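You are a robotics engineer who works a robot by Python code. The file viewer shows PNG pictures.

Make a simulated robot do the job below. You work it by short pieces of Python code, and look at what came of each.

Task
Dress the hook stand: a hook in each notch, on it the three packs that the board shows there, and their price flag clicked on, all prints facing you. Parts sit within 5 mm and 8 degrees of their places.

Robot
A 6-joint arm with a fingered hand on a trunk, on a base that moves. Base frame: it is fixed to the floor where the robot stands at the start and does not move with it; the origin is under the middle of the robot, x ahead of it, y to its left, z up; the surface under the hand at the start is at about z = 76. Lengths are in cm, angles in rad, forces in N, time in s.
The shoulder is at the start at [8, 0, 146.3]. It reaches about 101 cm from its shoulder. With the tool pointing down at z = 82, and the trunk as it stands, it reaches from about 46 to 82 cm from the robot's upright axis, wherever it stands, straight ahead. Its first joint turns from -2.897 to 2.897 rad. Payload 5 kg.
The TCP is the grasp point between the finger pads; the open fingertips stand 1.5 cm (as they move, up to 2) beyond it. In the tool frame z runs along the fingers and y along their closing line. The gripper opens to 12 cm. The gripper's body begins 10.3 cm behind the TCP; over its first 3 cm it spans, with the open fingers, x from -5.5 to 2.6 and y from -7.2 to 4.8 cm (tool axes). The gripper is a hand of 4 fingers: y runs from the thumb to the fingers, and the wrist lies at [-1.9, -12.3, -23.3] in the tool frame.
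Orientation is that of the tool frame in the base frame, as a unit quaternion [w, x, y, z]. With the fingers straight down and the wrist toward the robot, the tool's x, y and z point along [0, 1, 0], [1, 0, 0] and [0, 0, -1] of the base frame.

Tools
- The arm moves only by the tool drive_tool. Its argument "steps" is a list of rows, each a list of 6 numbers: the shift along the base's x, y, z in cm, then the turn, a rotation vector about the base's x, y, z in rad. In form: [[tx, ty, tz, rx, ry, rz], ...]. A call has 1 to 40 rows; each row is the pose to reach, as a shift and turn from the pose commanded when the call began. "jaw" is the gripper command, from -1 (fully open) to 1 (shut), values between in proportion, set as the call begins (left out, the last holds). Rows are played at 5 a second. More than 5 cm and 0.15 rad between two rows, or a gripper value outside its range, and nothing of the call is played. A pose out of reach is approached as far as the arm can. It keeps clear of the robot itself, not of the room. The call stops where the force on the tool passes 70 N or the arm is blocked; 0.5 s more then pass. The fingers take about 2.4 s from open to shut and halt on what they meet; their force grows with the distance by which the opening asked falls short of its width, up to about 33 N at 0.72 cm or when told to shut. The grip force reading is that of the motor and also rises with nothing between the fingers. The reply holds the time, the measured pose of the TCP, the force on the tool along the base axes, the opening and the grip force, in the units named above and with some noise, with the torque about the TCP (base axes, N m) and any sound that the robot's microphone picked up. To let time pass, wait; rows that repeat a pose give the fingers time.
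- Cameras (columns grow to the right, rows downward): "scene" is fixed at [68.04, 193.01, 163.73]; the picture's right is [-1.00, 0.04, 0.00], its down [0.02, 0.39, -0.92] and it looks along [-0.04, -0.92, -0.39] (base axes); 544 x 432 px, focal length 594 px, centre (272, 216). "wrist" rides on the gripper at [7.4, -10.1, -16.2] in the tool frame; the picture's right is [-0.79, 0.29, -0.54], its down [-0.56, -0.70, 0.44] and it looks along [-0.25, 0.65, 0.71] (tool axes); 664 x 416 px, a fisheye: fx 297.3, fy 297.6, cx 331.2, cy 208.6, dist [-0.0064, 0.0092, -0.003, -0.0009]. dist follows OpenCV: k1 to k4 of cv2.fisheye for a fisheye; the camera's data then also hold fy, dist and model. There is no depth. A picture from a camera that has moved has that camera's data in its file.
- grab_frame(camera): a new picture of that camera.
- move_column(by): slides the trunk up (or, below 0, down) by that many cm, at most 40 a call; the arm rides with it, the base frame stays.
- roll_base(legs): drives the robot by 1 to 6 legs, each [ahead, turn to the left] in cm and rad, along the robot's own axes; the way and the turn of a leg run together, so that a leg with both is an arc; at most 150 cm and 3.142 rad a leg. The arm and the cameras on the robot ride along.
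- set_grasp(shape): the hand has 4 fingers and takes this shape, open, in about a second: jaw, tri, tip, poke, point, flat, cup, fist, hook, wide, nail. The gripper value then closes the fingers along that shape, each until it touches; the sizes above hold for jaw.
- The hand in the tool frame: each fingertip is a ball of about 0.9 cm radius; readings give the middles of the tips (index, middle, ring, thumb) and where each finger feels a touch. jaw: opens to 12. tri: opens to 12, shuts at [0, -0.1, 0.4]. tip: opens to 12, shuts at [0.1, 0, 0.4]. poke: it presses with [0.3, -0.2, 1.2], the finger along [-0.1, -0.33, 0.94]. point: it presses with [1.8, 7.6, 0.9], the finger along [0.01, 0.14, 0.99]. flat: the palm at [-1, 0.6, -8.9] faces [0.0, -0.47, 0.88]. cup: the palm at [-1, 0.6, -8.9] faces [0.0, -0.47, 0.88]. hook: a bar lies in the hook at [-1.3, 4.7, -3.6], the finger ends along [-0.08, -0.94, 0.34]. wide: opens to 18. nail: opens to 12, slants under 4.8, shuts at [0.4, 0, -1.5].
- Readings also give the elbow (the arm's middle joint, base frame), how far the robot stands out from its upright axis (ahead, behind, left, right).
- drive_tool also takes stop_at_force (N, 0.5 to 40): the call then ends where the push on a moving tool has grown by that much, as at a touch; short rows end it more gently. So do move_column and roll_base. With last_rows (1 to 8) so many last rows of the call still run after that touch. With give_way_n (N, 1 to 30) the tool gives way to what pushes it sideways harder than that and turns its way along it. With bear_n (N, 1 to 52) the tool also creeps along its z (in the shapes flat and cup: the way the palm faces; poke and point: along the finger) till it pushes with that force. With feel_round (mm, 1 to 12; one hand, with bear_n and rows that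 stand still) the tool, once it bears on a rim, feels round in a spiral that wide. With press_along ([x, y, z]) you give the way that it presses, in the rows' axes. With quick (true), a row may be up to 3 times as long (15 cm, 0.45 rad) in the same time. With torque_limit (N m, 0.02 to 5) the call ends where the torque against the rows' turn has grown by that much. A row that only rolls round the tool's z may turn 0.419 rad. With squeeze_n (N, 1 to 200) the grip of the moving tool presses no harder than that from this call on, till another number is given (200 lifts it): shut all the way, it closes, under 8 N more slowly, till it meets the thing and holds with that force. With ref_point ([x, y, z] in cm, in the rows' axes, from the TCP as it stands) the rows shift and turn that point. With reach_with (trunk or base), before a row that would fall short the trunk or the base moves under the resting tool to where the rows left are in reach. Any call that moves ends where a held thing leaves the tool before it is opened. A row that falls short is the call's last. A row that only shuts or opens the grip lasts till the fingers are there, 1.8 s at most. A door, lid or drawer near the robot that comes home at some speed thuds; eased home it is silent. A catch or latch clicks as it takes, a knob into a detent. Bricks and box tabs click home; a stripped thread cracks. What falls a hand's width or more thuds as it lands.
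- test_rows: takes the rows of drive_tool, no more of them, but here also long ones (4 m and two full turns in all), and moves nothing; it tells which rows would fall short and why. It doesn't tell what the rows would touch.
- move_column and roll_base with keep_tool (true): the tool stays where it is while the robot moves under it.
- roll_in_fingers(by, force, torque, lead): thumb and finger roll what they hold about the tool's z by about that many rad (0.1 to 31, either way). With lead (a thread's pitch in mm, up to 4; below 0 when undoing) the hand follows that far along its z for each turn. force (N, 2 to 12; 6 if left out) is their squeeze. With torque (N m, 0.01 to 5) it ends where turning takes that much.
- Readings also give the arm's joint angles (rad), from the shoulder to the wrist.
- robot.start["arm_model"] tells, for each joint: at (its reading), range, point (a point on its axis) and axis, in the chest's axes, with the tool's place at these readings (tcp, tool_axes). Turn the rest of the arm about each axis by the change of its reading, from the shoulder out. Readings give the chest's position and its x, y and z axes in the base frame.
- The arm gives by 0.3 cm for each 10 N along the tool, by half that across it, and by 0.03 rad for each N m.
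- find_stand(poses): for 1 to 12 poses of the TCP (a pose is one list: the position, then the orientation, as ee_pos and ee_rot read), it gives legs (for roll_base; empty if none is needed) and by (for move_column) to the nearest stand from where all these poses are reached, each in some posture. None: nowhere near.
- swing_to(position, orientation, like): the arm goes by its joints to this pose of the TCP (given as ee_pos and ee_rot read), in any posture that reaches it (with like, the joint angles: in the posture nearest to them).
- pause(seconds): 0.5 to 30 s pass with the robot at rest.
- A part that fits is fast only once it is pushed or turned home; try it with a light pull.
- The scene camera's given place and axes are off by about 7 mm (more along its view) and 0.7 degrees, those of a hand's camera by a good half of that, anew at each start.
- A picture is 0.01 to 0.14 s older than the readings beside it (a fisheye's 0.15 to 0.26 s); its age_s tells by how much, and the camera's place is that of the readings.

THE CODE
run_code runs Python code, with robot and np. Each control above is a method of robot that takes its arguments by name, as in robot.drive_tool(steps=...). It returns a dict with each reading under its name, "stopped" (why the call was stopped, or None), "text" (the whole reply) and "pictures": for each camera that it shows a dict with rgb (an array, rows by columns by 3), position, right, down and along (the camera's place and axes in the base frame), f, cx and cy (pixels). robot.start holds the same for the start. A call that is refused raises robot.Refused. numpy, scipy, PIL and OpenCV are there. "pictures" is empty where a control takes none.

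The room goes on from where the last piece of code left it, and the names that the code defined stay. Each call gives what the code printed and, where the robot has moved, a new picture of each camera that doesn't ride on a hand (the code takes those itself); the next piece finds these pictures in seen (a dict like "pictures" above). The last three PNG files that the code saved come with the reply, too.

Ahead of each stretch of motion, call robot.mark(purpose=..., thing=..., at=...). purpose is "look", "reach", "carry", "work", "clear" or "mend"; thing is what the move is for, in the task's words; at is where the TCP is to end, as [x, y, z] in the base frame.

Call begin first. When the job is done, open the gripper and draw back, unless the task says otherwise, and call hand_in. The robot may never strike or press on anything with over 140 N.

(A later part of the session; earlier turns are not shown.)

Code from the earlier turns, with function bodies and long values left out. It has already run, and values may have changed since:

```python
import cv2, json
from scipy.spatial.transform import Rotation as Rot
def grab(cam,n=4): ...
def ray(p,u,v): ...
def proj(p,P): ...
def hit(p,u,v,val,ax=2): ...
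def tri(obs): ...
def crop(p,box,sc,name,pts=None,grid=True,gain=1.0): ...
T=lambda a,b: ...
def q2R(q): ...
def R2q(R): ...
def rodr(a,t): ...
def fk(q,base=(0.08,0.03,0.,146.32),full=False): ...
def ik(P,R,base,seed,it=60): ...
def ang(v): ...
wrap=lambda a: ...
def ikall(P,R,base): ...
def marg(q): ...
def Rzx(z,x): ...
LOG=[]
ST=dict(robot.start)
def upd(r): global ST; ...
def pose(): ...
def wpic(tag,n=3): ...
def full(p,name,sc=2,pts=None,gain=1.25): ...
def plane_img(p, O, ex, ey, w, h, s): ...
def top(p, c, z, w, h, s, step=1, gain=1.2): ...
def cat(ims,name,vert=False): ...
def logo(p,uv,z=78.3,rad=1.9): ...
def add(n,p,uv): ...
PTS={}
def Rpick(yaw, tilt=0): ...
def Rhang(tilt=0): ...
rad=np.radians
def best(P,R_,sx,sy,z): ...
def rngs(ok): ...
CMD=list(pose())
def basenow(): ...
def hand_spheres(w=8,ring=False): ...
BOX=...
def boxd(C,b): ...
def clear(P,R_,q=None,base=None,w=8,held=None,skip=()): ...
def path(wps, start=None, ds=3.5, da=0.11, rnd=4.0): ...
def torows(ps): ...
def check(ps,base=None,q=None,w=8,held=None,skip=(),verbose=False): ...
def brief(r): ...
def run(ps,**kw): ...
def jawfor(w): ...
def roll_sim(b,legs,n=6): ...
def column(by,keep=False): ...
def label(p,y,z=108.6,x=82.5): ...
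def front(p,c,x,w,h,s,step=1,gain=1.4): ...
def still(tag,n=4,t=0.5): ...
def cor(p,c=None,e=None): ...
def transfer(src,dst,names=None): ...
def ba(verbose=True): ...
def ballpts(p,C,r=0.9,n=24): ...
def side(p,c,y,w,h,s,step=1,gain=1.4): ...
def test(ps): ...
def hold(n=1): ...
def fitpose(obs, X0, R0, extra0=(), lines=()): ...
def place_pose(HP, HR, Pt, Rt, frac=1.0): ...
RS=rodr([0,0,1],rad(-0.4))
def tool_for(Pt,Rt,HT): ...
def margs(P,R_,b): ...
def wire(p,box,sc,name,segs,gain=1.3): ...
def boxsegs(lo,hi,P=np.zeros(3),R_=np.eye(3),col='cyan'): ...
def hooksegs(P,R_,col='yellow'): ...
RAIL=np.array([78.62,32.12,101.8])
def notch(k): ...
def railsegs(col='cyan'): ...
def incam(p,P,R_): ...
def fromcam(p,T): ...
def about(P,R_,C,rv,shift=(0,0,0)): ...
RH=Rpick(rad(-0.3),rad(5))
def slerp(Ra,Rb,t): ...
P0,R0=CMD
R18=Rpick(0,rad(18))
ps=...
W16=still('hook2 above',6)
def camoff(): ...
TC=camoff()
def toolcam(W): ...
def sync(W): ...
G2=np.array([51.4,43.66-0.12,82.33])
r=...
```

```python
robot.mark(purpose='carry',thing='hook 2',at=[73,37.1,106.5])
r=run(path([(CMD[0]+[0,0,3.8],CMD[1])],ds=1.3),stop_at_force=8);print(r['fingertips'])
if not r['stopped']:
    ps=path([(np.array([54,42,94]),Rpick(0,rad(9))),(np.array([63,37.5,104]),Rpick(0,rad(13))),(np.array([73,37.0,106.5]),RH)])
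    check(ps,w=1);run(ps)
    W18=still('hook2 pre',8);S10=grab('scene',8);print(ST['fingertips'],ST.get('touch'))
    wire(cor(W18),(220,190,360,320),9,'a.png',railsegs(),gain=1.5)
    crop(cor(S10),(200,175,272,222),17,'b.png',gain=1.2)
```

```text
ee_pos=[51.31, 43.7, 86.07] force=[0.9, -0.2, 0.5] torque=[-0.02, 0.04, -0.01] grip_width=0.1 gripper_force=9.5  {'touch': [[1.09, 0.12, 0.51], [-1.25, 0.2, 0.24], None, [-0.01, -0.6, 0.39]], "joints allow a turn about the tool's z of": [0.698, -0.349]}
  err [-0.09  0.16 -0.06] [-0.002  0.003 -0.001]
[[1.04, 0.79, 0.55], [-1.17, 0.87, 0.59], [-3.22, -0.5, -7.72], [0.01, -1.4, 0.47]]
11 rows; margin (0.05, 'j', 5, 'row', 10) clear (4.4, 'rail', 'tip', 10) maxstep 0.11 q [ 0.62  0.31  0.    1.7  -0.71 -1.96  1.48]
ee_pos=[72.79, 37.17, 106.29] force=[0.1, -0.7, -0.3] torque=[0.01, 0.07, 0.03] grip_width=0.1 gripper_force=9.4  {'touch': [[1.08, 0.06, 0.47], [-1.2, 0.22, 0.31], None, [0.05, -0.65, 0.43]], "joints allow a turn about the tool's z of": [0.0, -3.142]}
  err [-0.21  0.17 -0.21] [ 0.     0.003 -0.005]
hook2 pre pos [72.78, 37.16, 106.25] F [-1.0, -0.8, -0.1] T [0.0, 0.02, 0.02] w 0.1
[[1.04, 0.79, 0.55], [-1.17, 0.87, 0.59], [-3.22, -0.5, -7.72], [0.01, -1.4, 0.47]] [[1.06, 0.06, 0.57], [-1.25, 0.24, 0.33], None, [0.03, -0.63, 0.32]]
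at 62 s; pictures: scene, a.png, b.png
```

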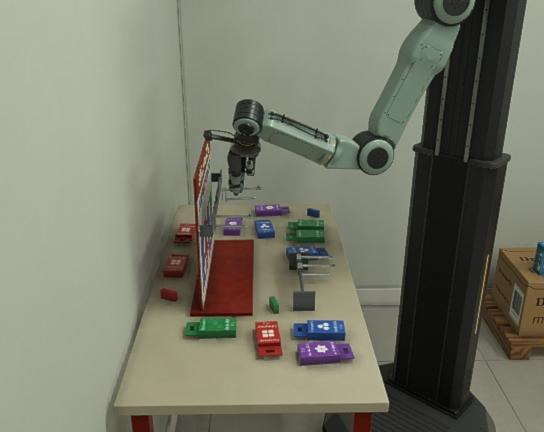

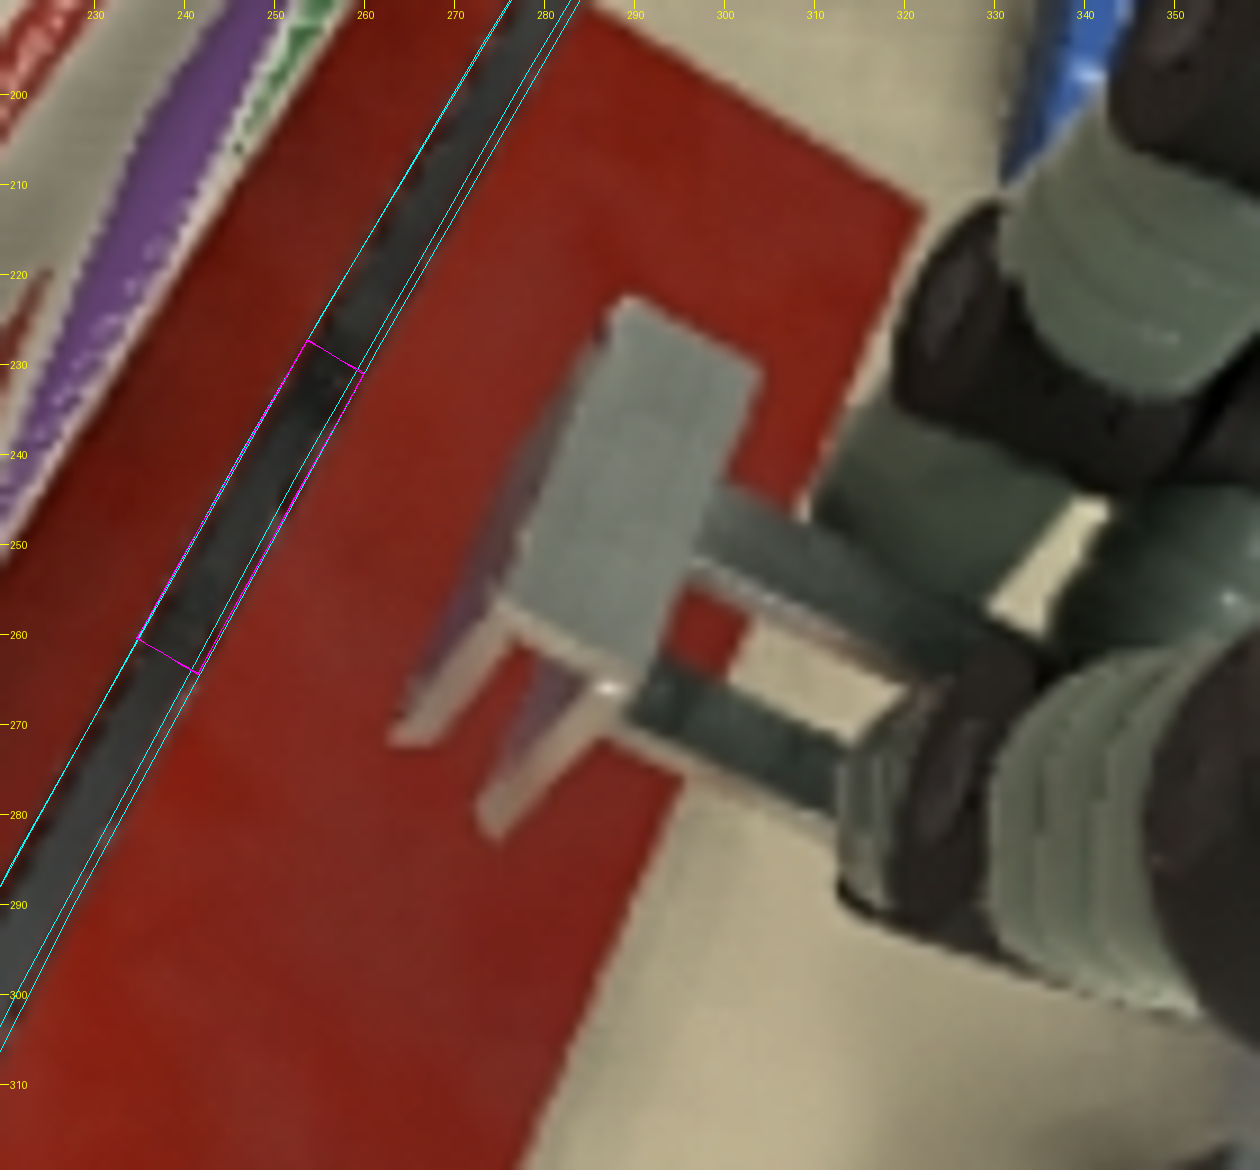

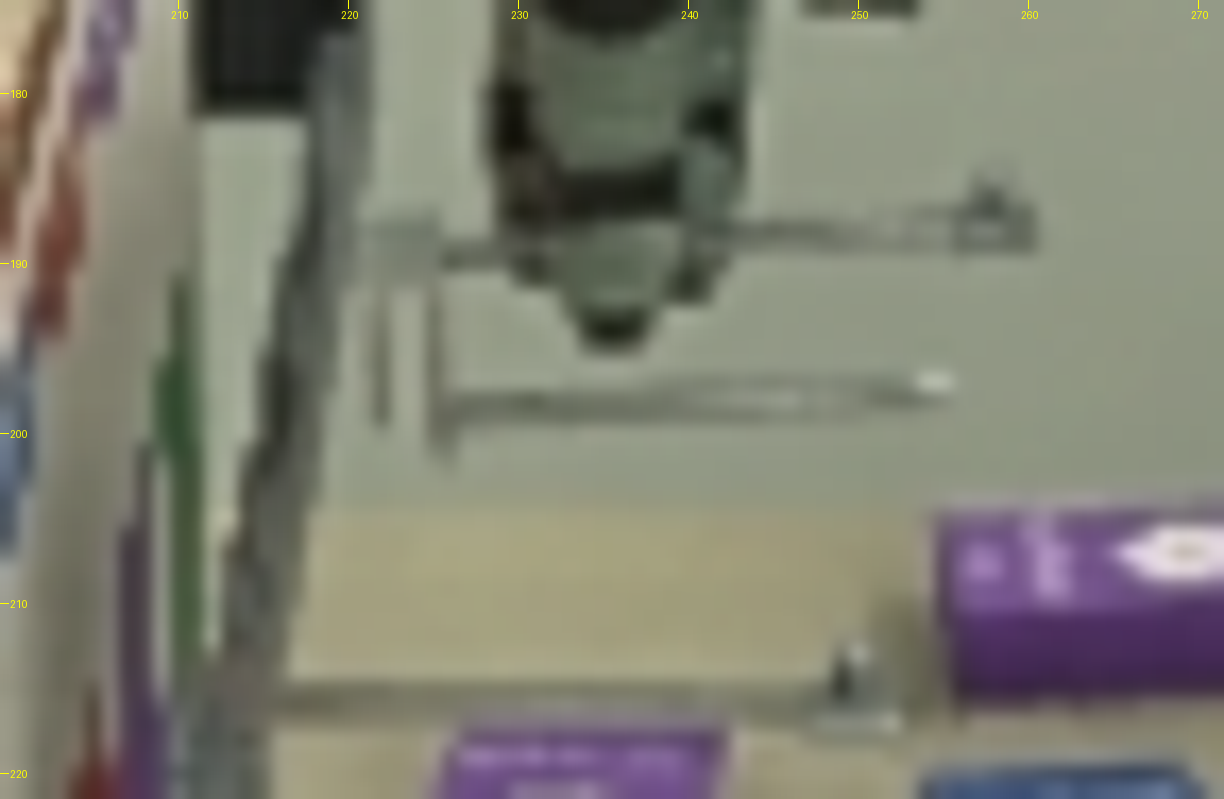

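```python
def fithook(c,s,corners,plates,armL,armR,prongL,scene,X0):
    obs=[(c,m,uv,.5) for m,uv in zip([(.65,-1.5,0),(-.65,-1.5,0),(-.65,1.5,0),(.65,1.5,0),(.65,1.5,-2.92),(-.65,1.5,-3.68)],corners+plates)]
    obs+=[(s,m,uv,.8) for m,uv in zip([(-9.7,0,.8),(-10.4,1,-.15),(.65,1.5,0),(-.65,1.5,-3.68),(-8.7,0,-3)],scene)]
    lines=[(c,((0,.4,0),(-5,.4,0)),u) for u in armL]+[(c,((0,-.4,0),(-5,-.4,0)),u) for u in armR]+[(c,((0,.43,-2.8),(-5,.43,-2.8)),u) for u in prongL]
    return fitpose(obs,X0,np.eye(3),(),lines)[:2]
def railfit(c,ys,zs=(98.8,101.8,103)):
    # offset in x of the rail's dark silhouette from the model, in this picture
    out=[]
    for y in ys:
        xc=RAIL[0]+(y-RAIL[1])*0.007;xs=np.arange(-1.2,1.2,.01)
        pr=[]
        for dy in np.linspace(-.5,.5,7):
            uv=proj(c,np.c_[xc+xs,np.full_like(xs,y+dy),np.full_like(xs,101.8)]).astype(np.float32)
            pr.append(cv2.remap(c['rgb'],uv[None,:,0],uv[None,:,1],cv2.INTER_CUBIC)[0].astype(float))
        pr=np.mean(pr,0);rr=pr[:,0]-pr[:,1];lum=pr.mean(1)
        ins=(rr<(rr.max()+rr.min())/2);i=np.where(ins)[0]
        cx,cz=c['position'][0],c['position'][2]
        m=[cx+(xc+sx-cx)*(cz-101.8)/(cz-z)-xc for sx in(-.3,.3) for z in zs]
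        out.append((y,round(xs[i[0]]-min(m),2),round(xs[i[-1]]-max(m),2)))
    return out
c=cor(W18)
hp,hr=fithook(c,cor(S10),[(289,221.7),(304.5,230.7),(290.3,265.3),(274.7,256)],[(262.5,272),(274.8,283.3)],[(297,251.5),(311,259)],[(303,244.5)],[(289,269.5),(311,279.5)],
  [(257.7,184.3),(260.5,188.7),(220.7,191),(225.7,202),(255.7,197.3)],[76.4,37,106])
print(railfit(c,[31,33,41]),railfit(c,[37],(98.8,101.8)))
wire(c,(220,190,360,320),9,'a.png',railsegs()+hooksegs(hp,hr),gain=1.5)
```

```text
pos [ 76.32  37.4  105.8 ] rot deg [1.2 2.  2.1] extra [] sd [0.02 0.06 0.1  0.01 0.01 0.01] 
res [-0.8  0.4  0.5 -0.7  2.2 -0.4 -2.   0.5 -0.4 -0.6  0.7 -1.2  1.2 -0.1  1.2 -0.3  1.2 -0.4  1.8  1.1 -0.  -0.2 -0.8  0.1  1.  -0.6 -1.6]
[(31, np.float64(0.05), np.float64(-0.03)), (33, np.float64(0.04), np.float64(-0.03)), (41, np.float64(0.04), np.float64(-0.01))] [(37, np.float64(-0.01), np.float64(-0.02))]
at 62 s; pictures: a.png
```

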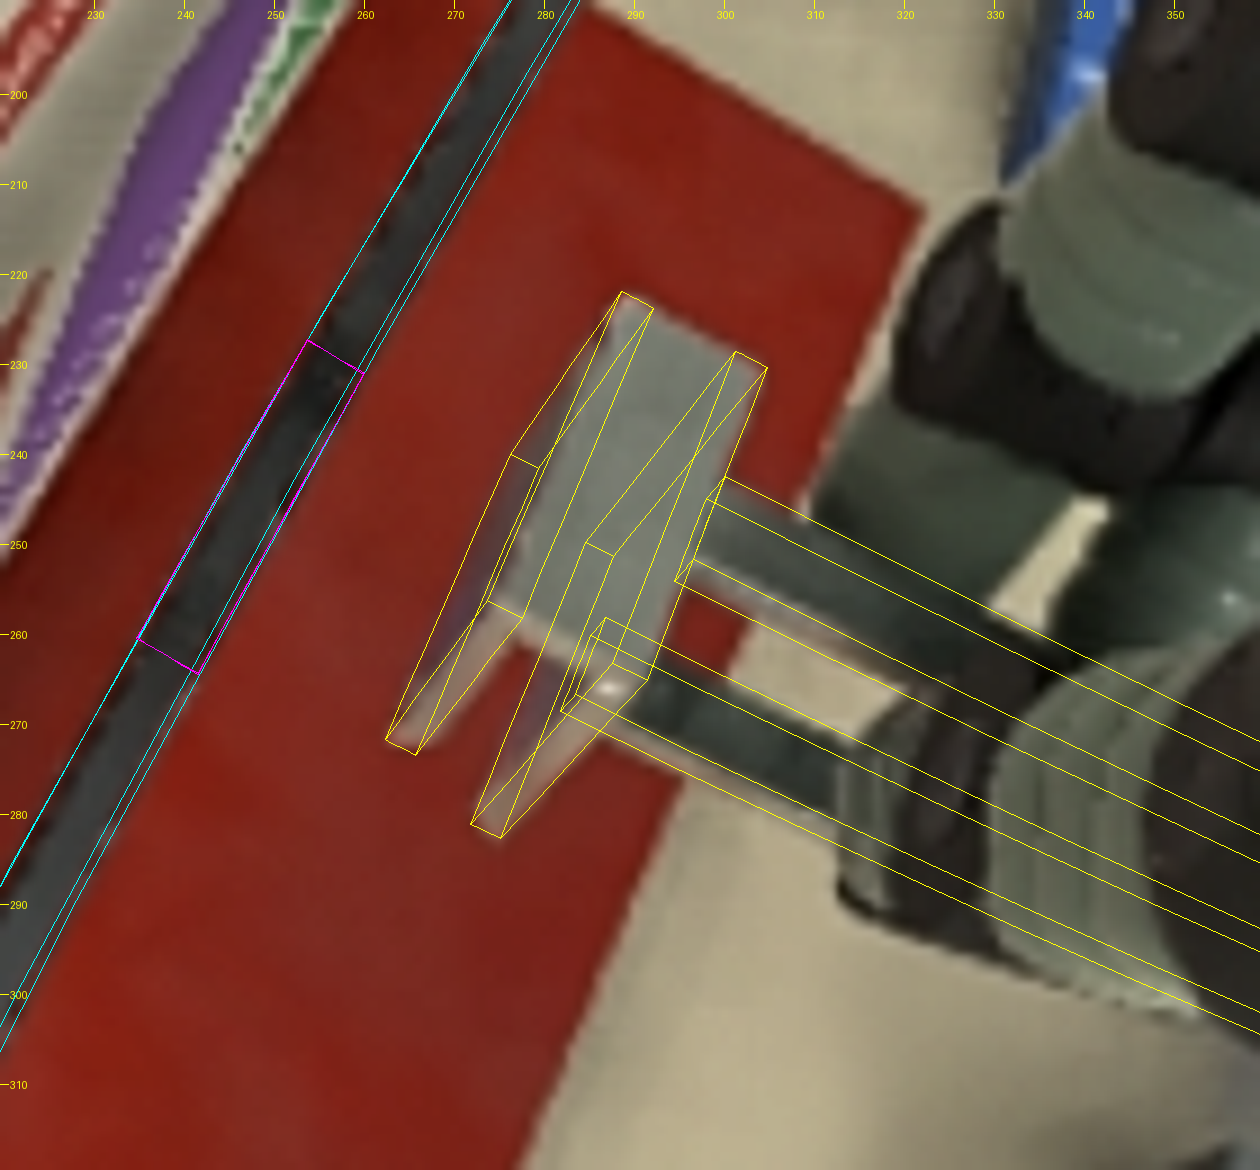

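```python
def seat_hook(k,hp,hr,W,dx=0.0):
    sync(W);N=notch(k)+[dx,0,0]
    HC=incam(cor(W),hp,hr)
    a=place_pose(hp,hr,N+[-.6,0,4.3],RS);b=place_pose(hp,hr,N+[.02,0,4.1],RS);c=place_pose(hp,hr,N+[.04,0,3.3],RS)
    dn=[place_pose(hp,hr,N+[.03,0,z],RS) for z in (2.6,1.8,1.0,.35)]
    ps=[a,b,c]+dn;check(ps,w=1,skip=('rail',))
    robot.mark(purpose='carry',thing='hook %d'%(k+1),at=dn[-1][0].tolist())
    r=run(ps,stop_at_force=3.5)
    Wn=still('hook%d in'%(k+1),6);print(ST['mean force'],ST.get('touch'))
    h2,r2=fromcam(cor(Wn),HC);print('hook if unslipped',h2-N)
    wire(cor(Wn),(230,190,370,320),9,'a.png',railsegs()+hooksegs(h2,r2),gain=1.6)
    return Wn
W19=seat_hook(1,hp,hr,W18)
```

```text
sync [-0.05  0.21 -0.39] [ 0.001  0.003 -0.005]
7 rows; margin (0.07, 'j', 5, 'row', 0) clear (3.1, 'board', 'cam', 6) maxstep 0.07 q [ 0.61  0.34  0.    1.53 -0.7  -1.85  1.64]
ee_pos=[75.2, 36.97, 102.88] force=[0.9, 0.8, 0.0] torque=[0.0, 0.01, 0.01] grip_width=0.01 gripper_force=9.1 STOP:stopped in row 7: the force on the tool changed by as much as was asked; the commanded pose now lies on the row's line, as far along as the tool got {'touch': [[1.24, 0.07, 0.54], [-1.17, 0.21, 0.34], None, [0.02, -0.67, 0.41]], "joints allow a turn about the tool's z of": [0.175, -3.491], 'stopped in row 7': "the force on the tool changed by as much as was asked; the commanded pose now lies on the row's line, as far along as the tool got"}
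  off target [-0.098 -0.111  0.538] [-0.005 -0.006  0.003]
hook2 in pos [75.21, 36.96, 102.89] F [-0.1, 0.1, -1.7] T [-0.03, 0.02, -0.03] w 0.01
[0.27, 0.37, -0.86] [[1.23, 0.11, 0.58], [-1.11, 0.13, 0.27], None, [0.03, -0.62, 0.36]]
hook if unslipped [ 0.028 -0.179  0.957]
at 66 s; pictures: scene, a.png
```

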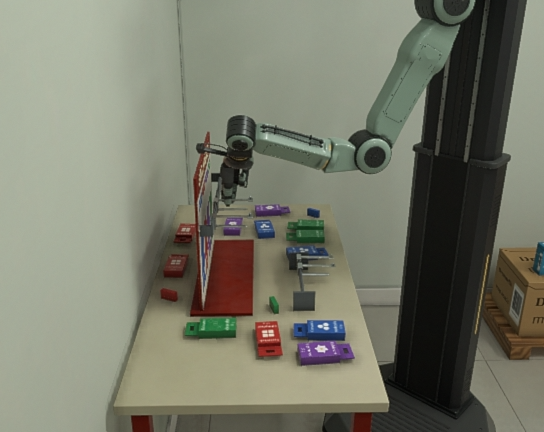

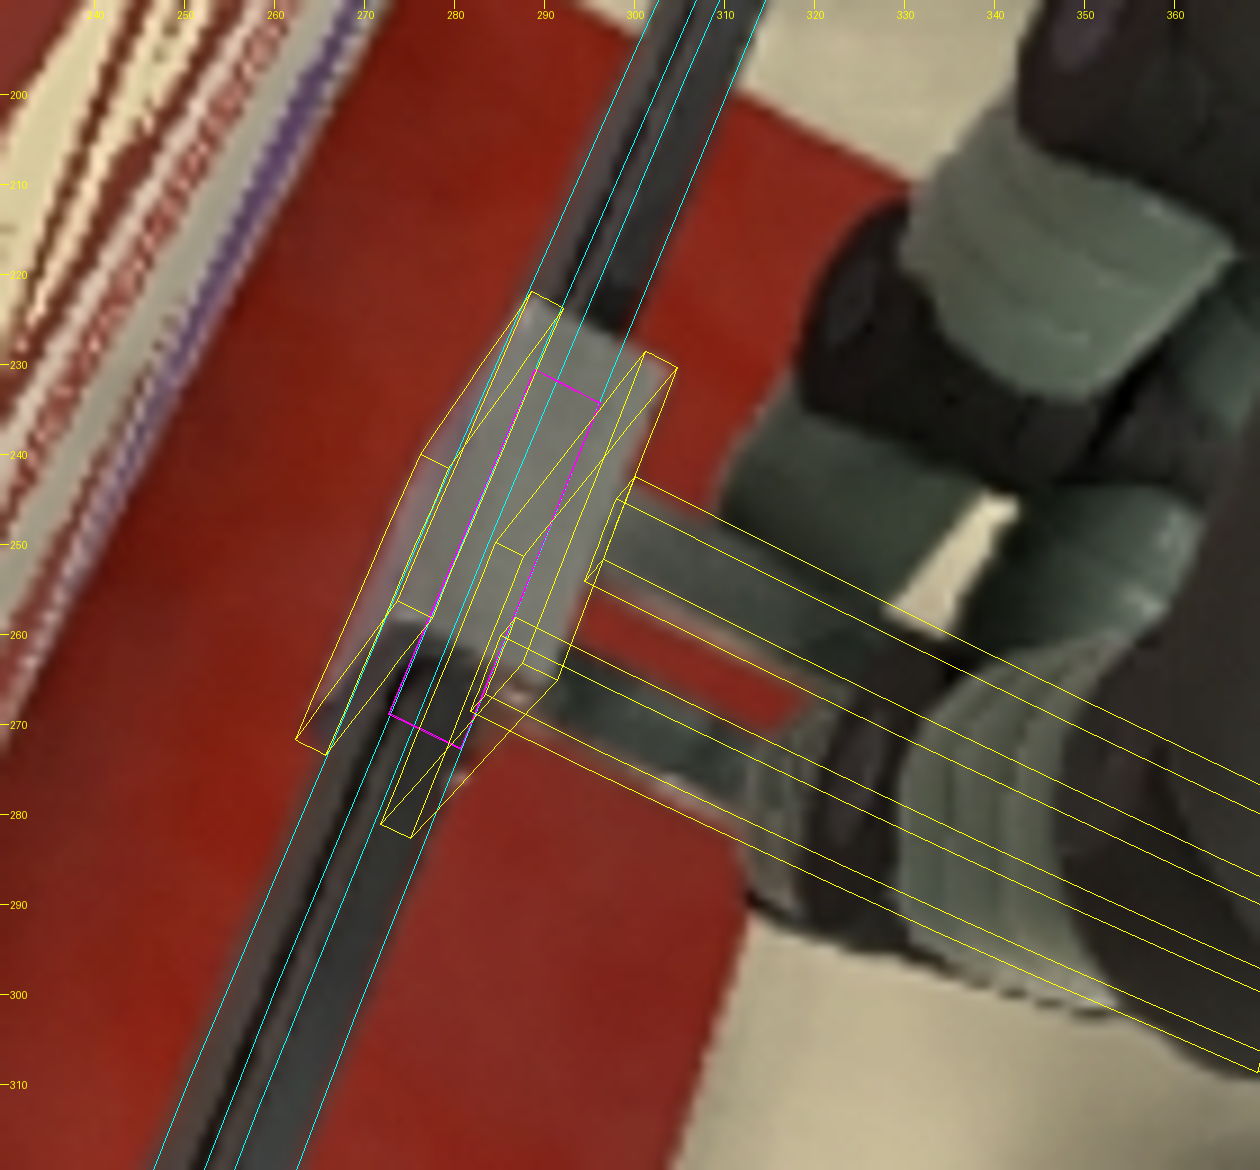

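```python
P0,R0=CMD
r=run([(P0+[0,.13,-.25],R0),(P0+[0,.13,-.65],R0)],stop_at_force=6);print(r.get('touch'))
robot.mark(purpose='clear',thing='hook 2',at=(CMD[0]+[0,0,.3]).tolist())
r=run([(CMD[0]+[0,0,.15],CMD[1]),(CMD[0]+[0,0,.3],CMD[1])],jaw=jawfor(2.6))
W20=still('hook2 rel',6)
wire(cor(W20),(230,190,370,320),9,'a.png',railsegs()+hooksegs(notch(1)+[0,0,.3],RS),gain=1.6)
```

```text
ee_pos=[75.27, 37.07, 102.32] force=[-0.3, 0.9, -0.1] torque=[-0.01, -0.02, 0.01] grip_width=0.01 gripper_force=9.1  {'touch': [[1.21, 0.08, 0.47], [-1.11, 0.23, 0.34], None, [0.08, -0.61, 0.42]], "joints allow a turn about the tool's z of": [0.349, -3.491]}
  err [ 0.07 -0.03  0.09] [0. 0. 0.]
[[1.21, 0.08, 0.47], [-1.11, 0.23, 0.34], None, [0.08, -0.61, 0.42]]
ee_pos=[75.28, 37.11, 102.65] force=[-0.2, 0.4, 0.2] torque=[-0.03, 0.0, -0.01] grip_width=0.39 gripper_force=0.2  {"joints allow a turn about the tool's z of": [0.349, -3.491]}
  err [0.08 0.01 0.12] [0. 0. 0.]
hook2 rel pos [75.28, 37.1, 102.66] F [-0.2, 0.2, 0.0] T [-0.01, 0.0, -0.01] w 2.6
at 68 s; pictures: scene, a.png
```

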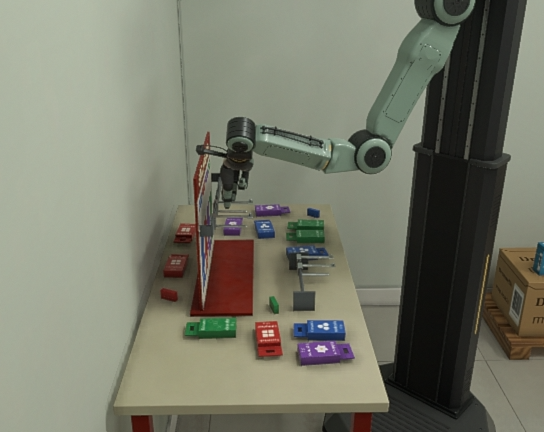

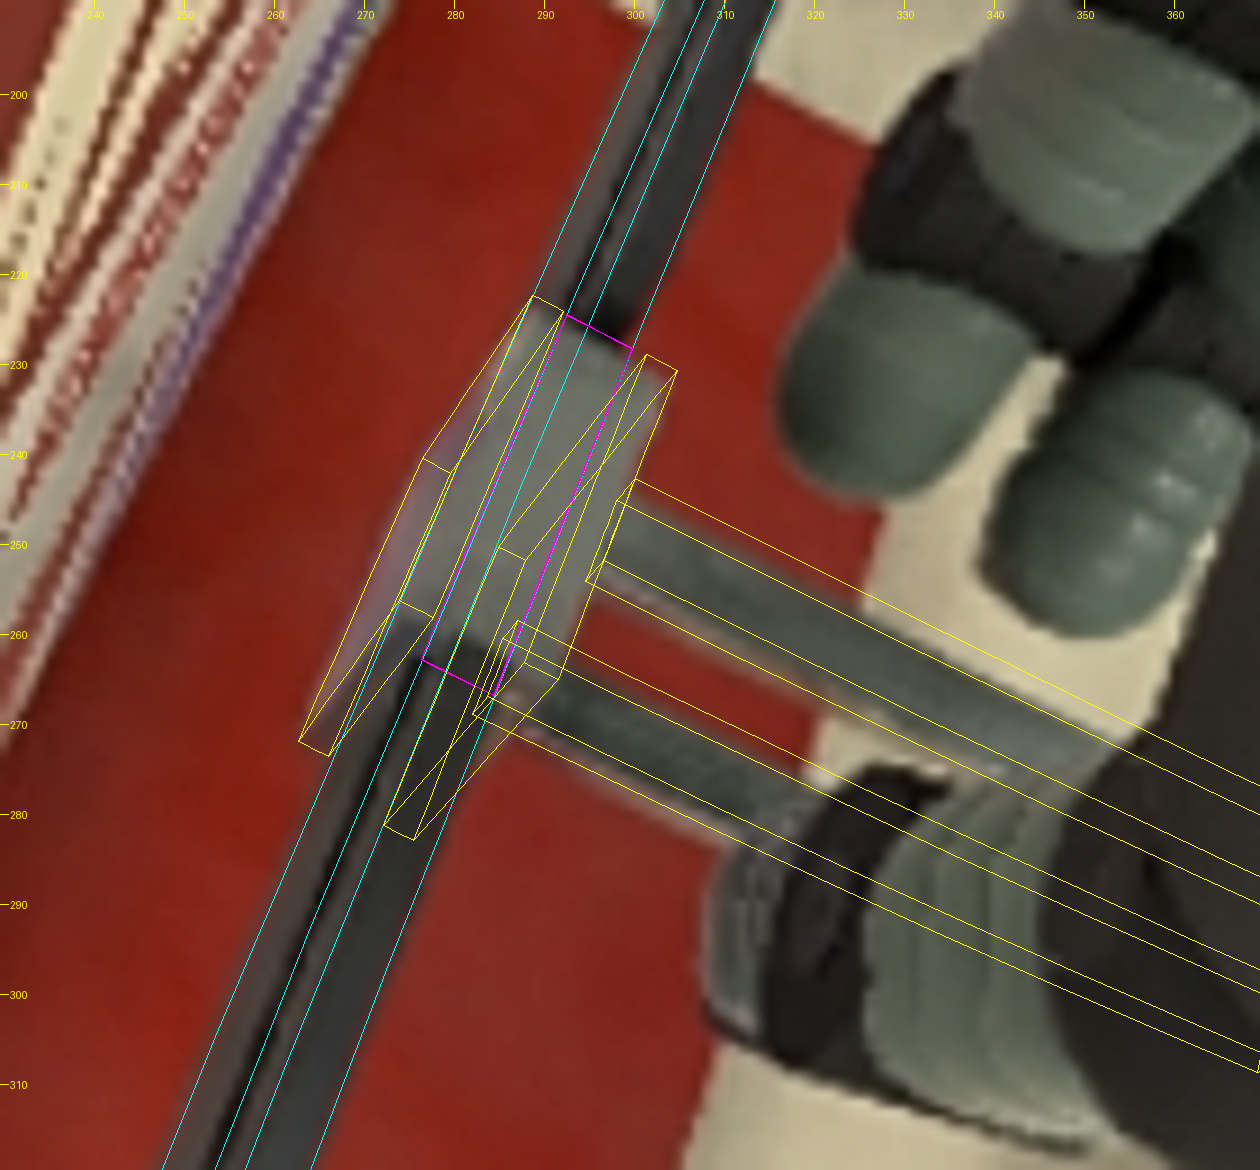

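```python
RAIL[1]=32.2
BOX['hook2']=([68.2,36.2,98.7],[78.7,38.2,102.9])
def fetch_hook(k,S):
    G=np.array([51.4,S[1]-.12,82.33]);P0,R0=CMD
    robot.mark(purpose='reach',thing='hook %d'%(k+1),at=G.tolist())
    ps=path([(P0+[-.3,0,3],R0),(np.array([66,(P0[1]*2+G[1])/3,105]),Rpick(0,rad(12))),(np.array([56,G[1],97]),Rpick(0,rad(9))),(G+[0,0,4.5],RH)],rnd=1.5)
    if check(ps,w=2.6,skip=('rail',)) is None: return
    r=run(ps,jaw=jawfor(2.4))
    W=still('hook%d above'%(k+1),6);sync(W)
    wire(cor(W),(240,190,420,340),7,'a.png',hooksegs(S,RS),gain=1.5)
    return W
S3_=np.array([54.79,38.12,82.09]);S4_=np.array([54.76,32.62,82.09])
W21=fetch_hook(2,S3_)
```

```text
12 rows; margin (0.09, 'j', 5, 'row', 1) clear (0.5, 'hook2', 'tip', 0) maxstep 0.13 q [ 0.45 -0.24  0.    1.76 -0.63 -1.67  1.93]
ee_pos=[51.32, 38.15, 87.12] force=[0.7, -0.4, -0.2] torque=[-0.01, -0.01, 0.01] grip_width=2.52 gripper_force=0.1  {"joints allow a turn about the tool's z of": [0.698, -0.175]}
  err [-0.08  0.15  0.29] [ 0.002  0.003 -0.003]
hook3 above pos [51.33, 38.15, 87.13] F [0.3, 0.4, 0.0] T [0.03, 0.02, 0.01] w 2.52
sync [0.01 0.1  0.13] [ 0.001  0.005 -0.002]
at 72 s; pictures: scene, a.png
```

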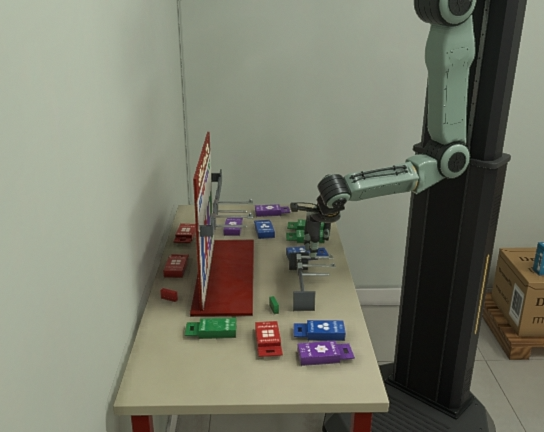

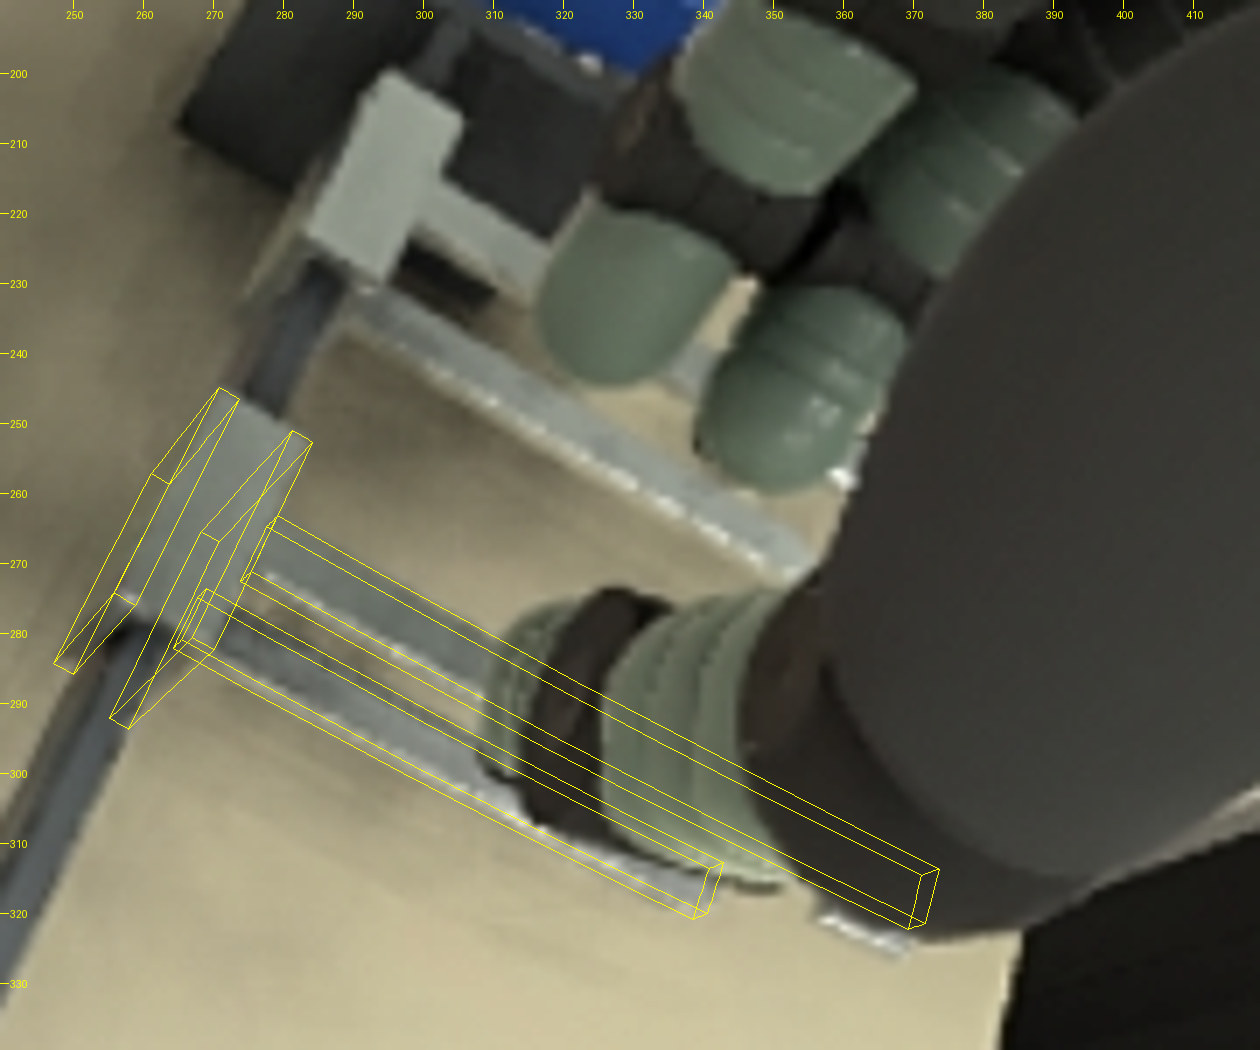

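```python
def take_hook(k,S):
    G=np.array([51.4,S[1]-.12,82.36]);N=notch(k)
    r=run(path([(G,RH)],ds=1.5),stop_at_force=5,jaw=jawfor(2.3))
    if r['stopped']: return
    r=run(hold(1),jaw=1,squeeze_n=9);print(r['fingertips'])
    robot.mark(purpose='carry',thing='hook %d'%(k+1),at=[73,N[1],106.5])
    r=run(path([(CMD[0]+[0,0,3.8],CMD[1])],ds=1.3),stop_at_force=8);print(r['fingertips'])
    if r['stopped']: return
    ps=path([(np.array([54,G[1]-2,94]),Rpick(0,rad(7))),(np.array([63,N[1]+.5,104]),Rpick(0,rad(9))),(np.array([73,N[1]-.2,106.5]),RH)])
    check(ps,w=1);run(ps)
    W=still('hook%d pre'%(k+1),8);S=grab('scene',8);print(ST['fingertips'],ST.get('touch'))
    wire(cor(W),(220,190,360,320),9,'a.png',railsegs(),gain=1.5)
    u=proj(cor(S),CMD[0]).astype(int)
    crop(cor(S),(u[0]-35,u[1]-15,u[0]+37,u[1]+32),17,'b.png',gain=1.2)
    return W,S
W22,S11=take_hook(2,S3_)
```

```text
ee_pos=[51.41, 38.18, 82.22] force=[-0.8, -0.2, -0.9] torque=[-0.02, 0.01, -0.01] grip_width=2.37 gripper_force=0.1  {"joints allow a turn about the tool's z of": [1.396, -0.175]}
  err [ 0.01  0.18 -0.14] [0.002 0.003 0.003]
ee_pos=[51.39, 38.16, 82.25] force=[-1.0, -0.4, -1.1] torque=[0.0, -0.01, -0.06] grip_width=0.36 gripper_force=9.6  {'mean force': [0.15, -0.34, 0.16], 'touch': [[1.21, 0.12, 0.43], [-1.11, 0.1, 0.32], None, [0.03, -0.73, 0.35]], "joints allow a turn about the tool's z of": [1.396, -0.175]}
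  err [-0.01  0.16 -0.11] [0.002 0.003 0.003]
[[1.25, 0.63, 0.51], [-1.15, 0.82, 0.43], [-3.25, -0.83, -6.77], [-0.01, -1.53, 0.28]]
ee_pos=[51.5, 38.0, 86.22] force=[0.2, -0.6, -0.6] torque=[-0.03, 0.0, 0.01] grip_width=0.34 gripper_force=9.1  {'touch': [[1.09, 0.02, 0.35], [-1.21, 0.11, 0.17], None, [0.05, -0.69, 0.26]], "joints allow a turn about the tool's z of": [0.873, -0.175]}
  err [0.1  0.   0.06] [0.002 0.003 0.003]
[[1.25, 0.63, 0.51], [-1.25, 0.84, 0.42], [-3.35, -0.45, -7.83], [-0.01, -1.53, 0.28]]
11 rows; margin (0.16, 'j', 5, 'row', 9) clear (4.4, 'rail', 'tip', 10) maxstep 0.1 q [ 0.83  0.3   0.    1.73 -0.67 -1.85  1.32]
ee_pos=[72.95, 26.78, 106.32] force=[-0.1, 0.2, -0.7] torque=[-0.01, -0.01, 0.02] grip_width=0.28 gripper_force=9.2  {'touch': [[1.14, 0.06, 0.53], [-1.04, 0.0, 0.19], None, [0.03, -0.71, 0.35]], "joints allow a turn about the tool's z of": [0.349, -2.967]}
  err [-0.05 -0.22 -0.18] [-0.002  0.003 -0.001]
hook3 pre pos [72.96, 26.79, 106.31] F [0.7, -0.6, -0.1] T [0.02, 0.02, -0.01] w 0.28
[[1.12, 0.69, 0.45], [-1.08, 0.85, 0.47], [-3.35, -0.45, -7.83], [-0.01, -1.53, 0.28]] [[1.12, 0.1, 0.45], [-1.16, 0.09, 0.18], None, [0.01, -0.68, 0.26]]
at 80 s; pictures: scene, a.png, b.png
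```

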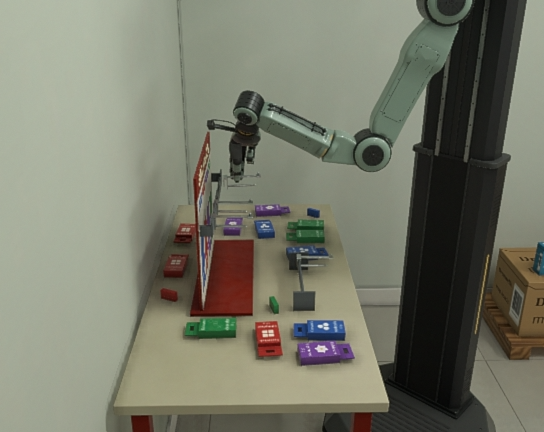

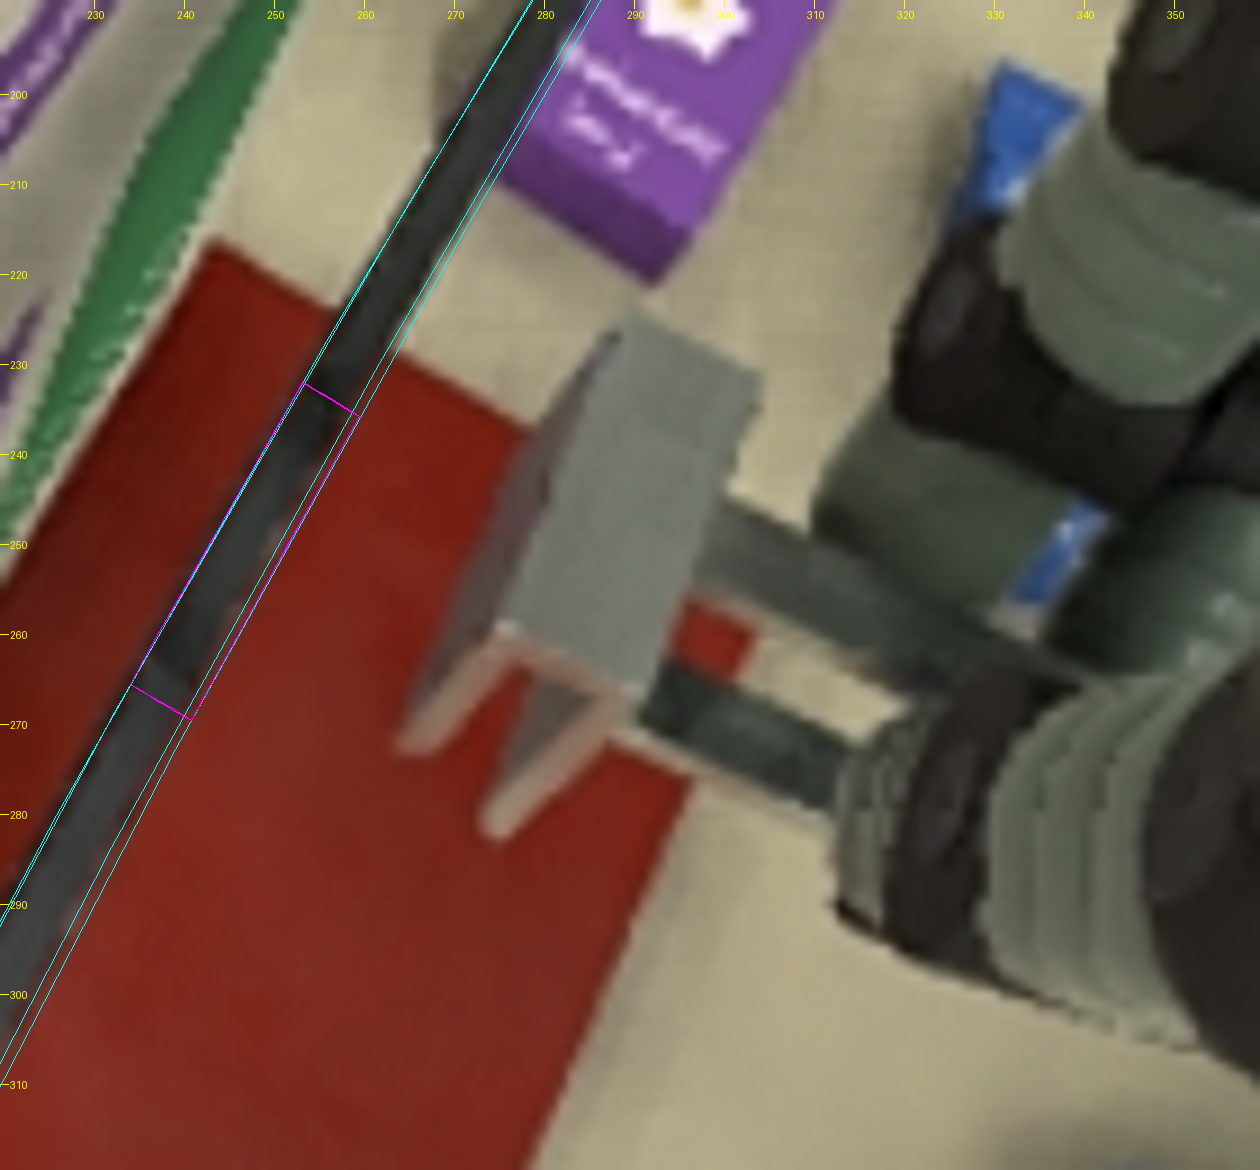

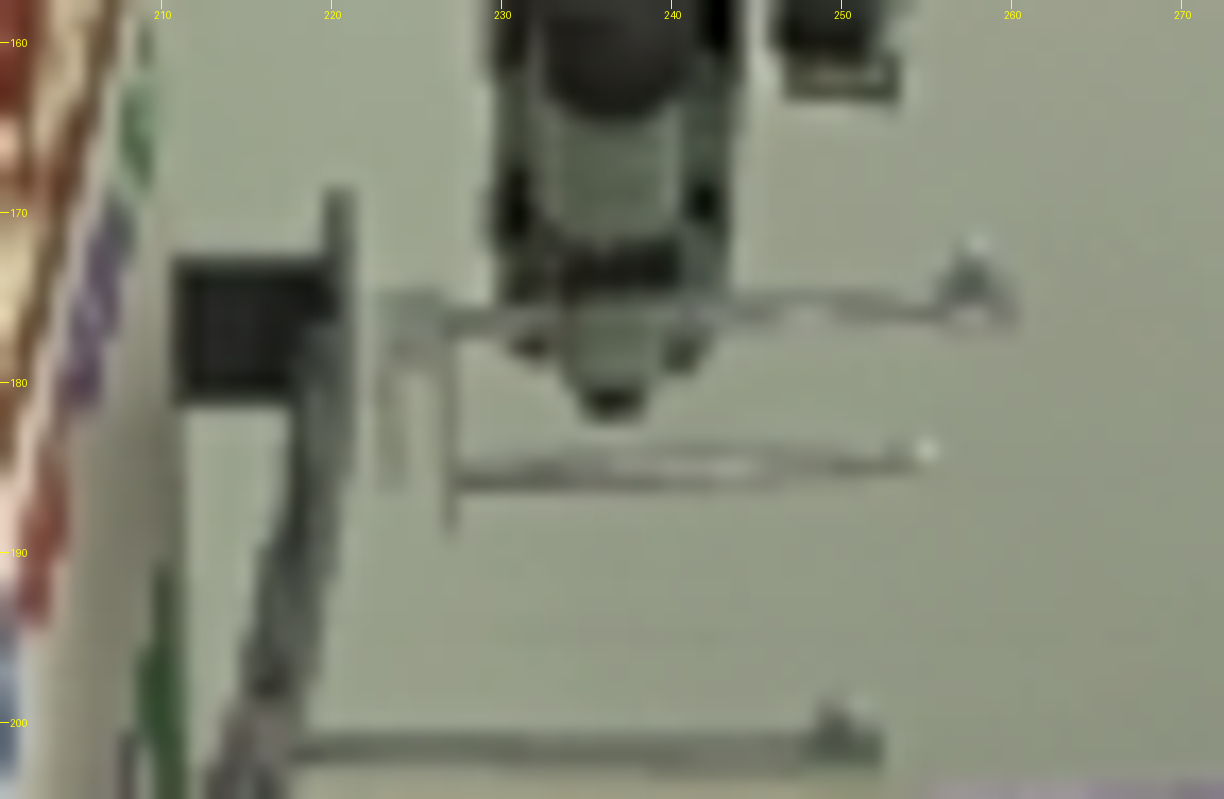

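```python
c=cor(W22)
hp,hr=fithook(c,cor(S11),[(289.2,223.7),(304.5,231.2),(290.7,267),(275,258.3)],[(263,273),(275.3,283.7)],[(297,253),(311,260.5)],[(303,245.5)],[(290,270),(311,280)],
  [(257.5,172),(260.5,176.3),(222.5,178.7),(227,189.3),(255.7,184.5)],[76.4,27,106])
print(railfit(c,[31,33,35]),railfit(c,[27],(98.8,101.8)))
W23=seat_hook(2,hp,hr,W22,dx=0.07)
```

```text
pos [ 76.31  27.15 105.76] rot deg [-0.2  1.6  3.2] extra [] sd [0.02 0.06 0.1  0.01 0.01 0.01] 
res [-1.1 -1.   0.7  0.6  2.1 -0.1 -2.   0.1 -0.3 -0.6  0.9 -1.   1.   0.3  0.7  0.   1.1 -0.4  1.9  0.8 -0.4  0.  -0.8  0.5  0.5 -1.2 -0.8]
[(31, np.float64(0.1), np.float64(0.05)), (33, np.float64(0.11), np.float64(0.05)), (35, np.float64(0.11), np.float64(0.06))] [(27, np.float64(0.06), np.float64(0.04))]
sync [ 0.01 -0.12 -0.36] [ 0.    -0.001  0.   ]
7 rows; margin (0.16, 'j', 5, 'row', 0) clear (3.4, 'board', 'cam', 6) maxstep 0.09 q [ 0.82  0.33  0.    1.56 -0.66 -1.75  1.48]
ee_pos=[75.39, 27.22, 105.19] force=[-0.8, -1.0, -1.0] torque=[0.0, 0.02, -0.02] grip_width=0.27 gripper_force=8.9 STOP:stopped in row 5: the force on the tool changed by as much as was asked; the commanded pose now lies on the row's line, as far along as the tool got {'touch': [[1.01, 0.07, -0.38], None, None, [0.29, -0.4, -0.35]], "joints allow a turn about the tool's z of": [0.349, -3.316], 'stopped in row 5': "the force on the tool changed by as much as was asked; the commanded pose now lies on the row's line, as far along as the tool got"}
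  off target [0.026 0.079 2.76 ] [ 0.003  0.002 -0.002]
hook3 in pos [75.55, 27.21, 105.2] F [-0.3, -0.2, -1.2] T [-0.01, 0.02, 0.02] w 0.01
[-0.86, -0.16, -0.62] [[0.98, 0.08, -0.53], None, [-4.28, 2.39, -3.55], [0.26, -0.28, -0.34]]
hook if unslipped [0.185 0.126 2.972]
at 83 s; pictures: scene, a.png
```

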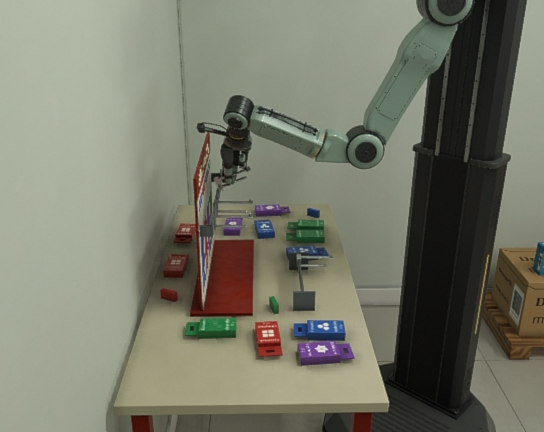

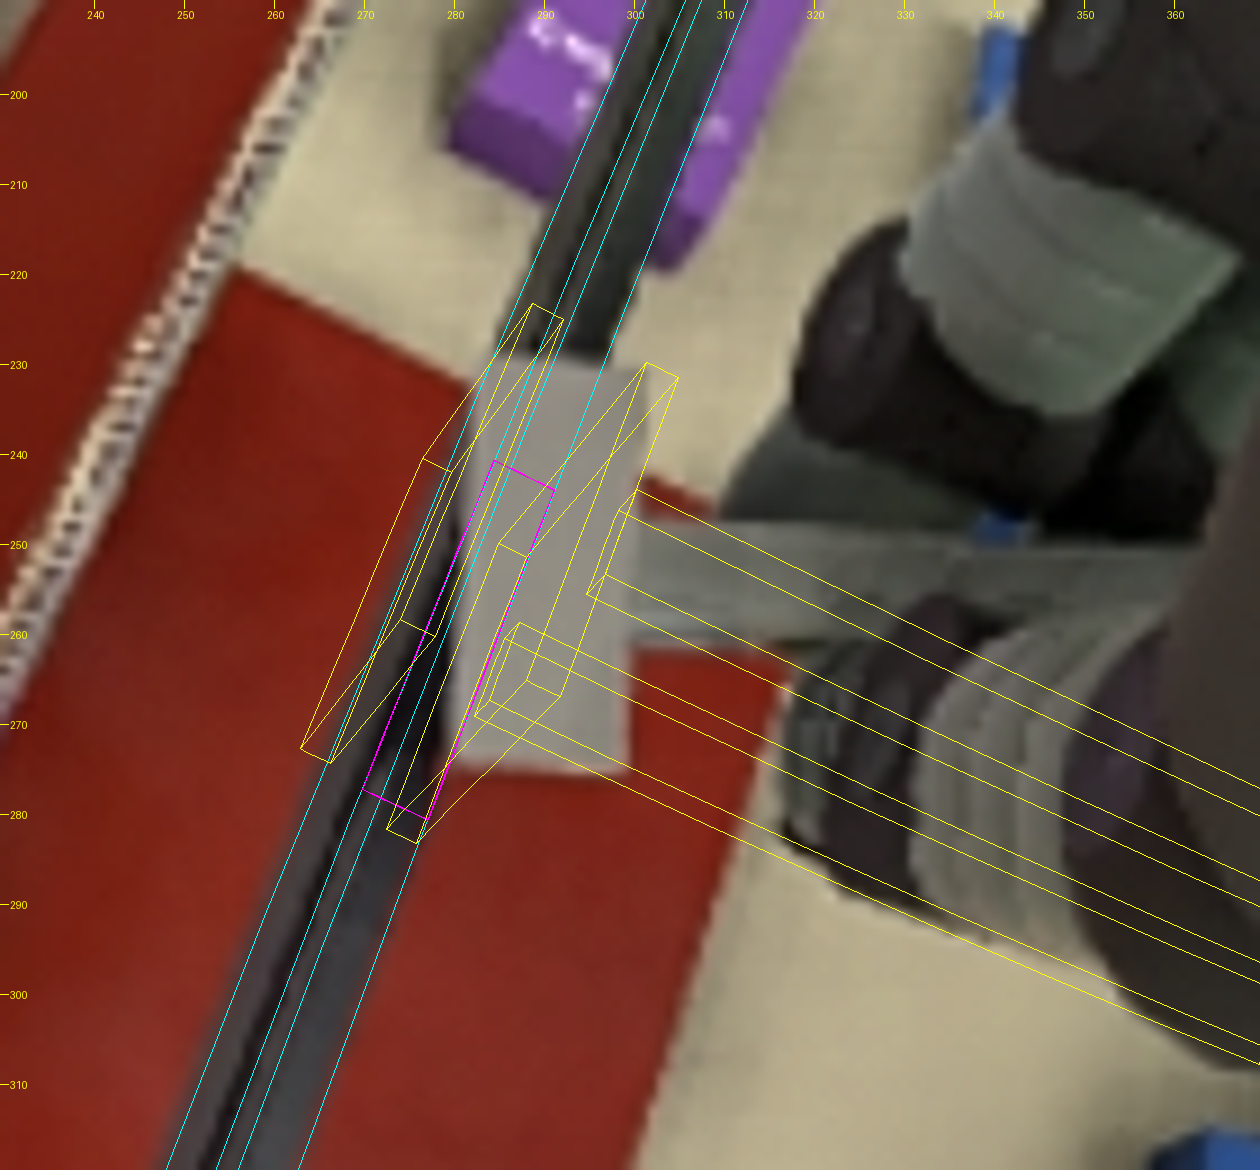

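```python
S12=grab('scene',12);print(ST['fingertips'])
crop(cor(S12),(205,160,265,205),21,'b.png',gain=1.3)
crop(cor(W23),(250,200,420,320),7,'a.png',gain=1.9)
```

```text
[[1.15, 0.4, 0.46], [-1.23, 0.43, 0.25], [-3.35, -0.45, -7.83], [-0.03, -0.9, 0.18]]
at 83 s; pictures: b.png, a.png
```

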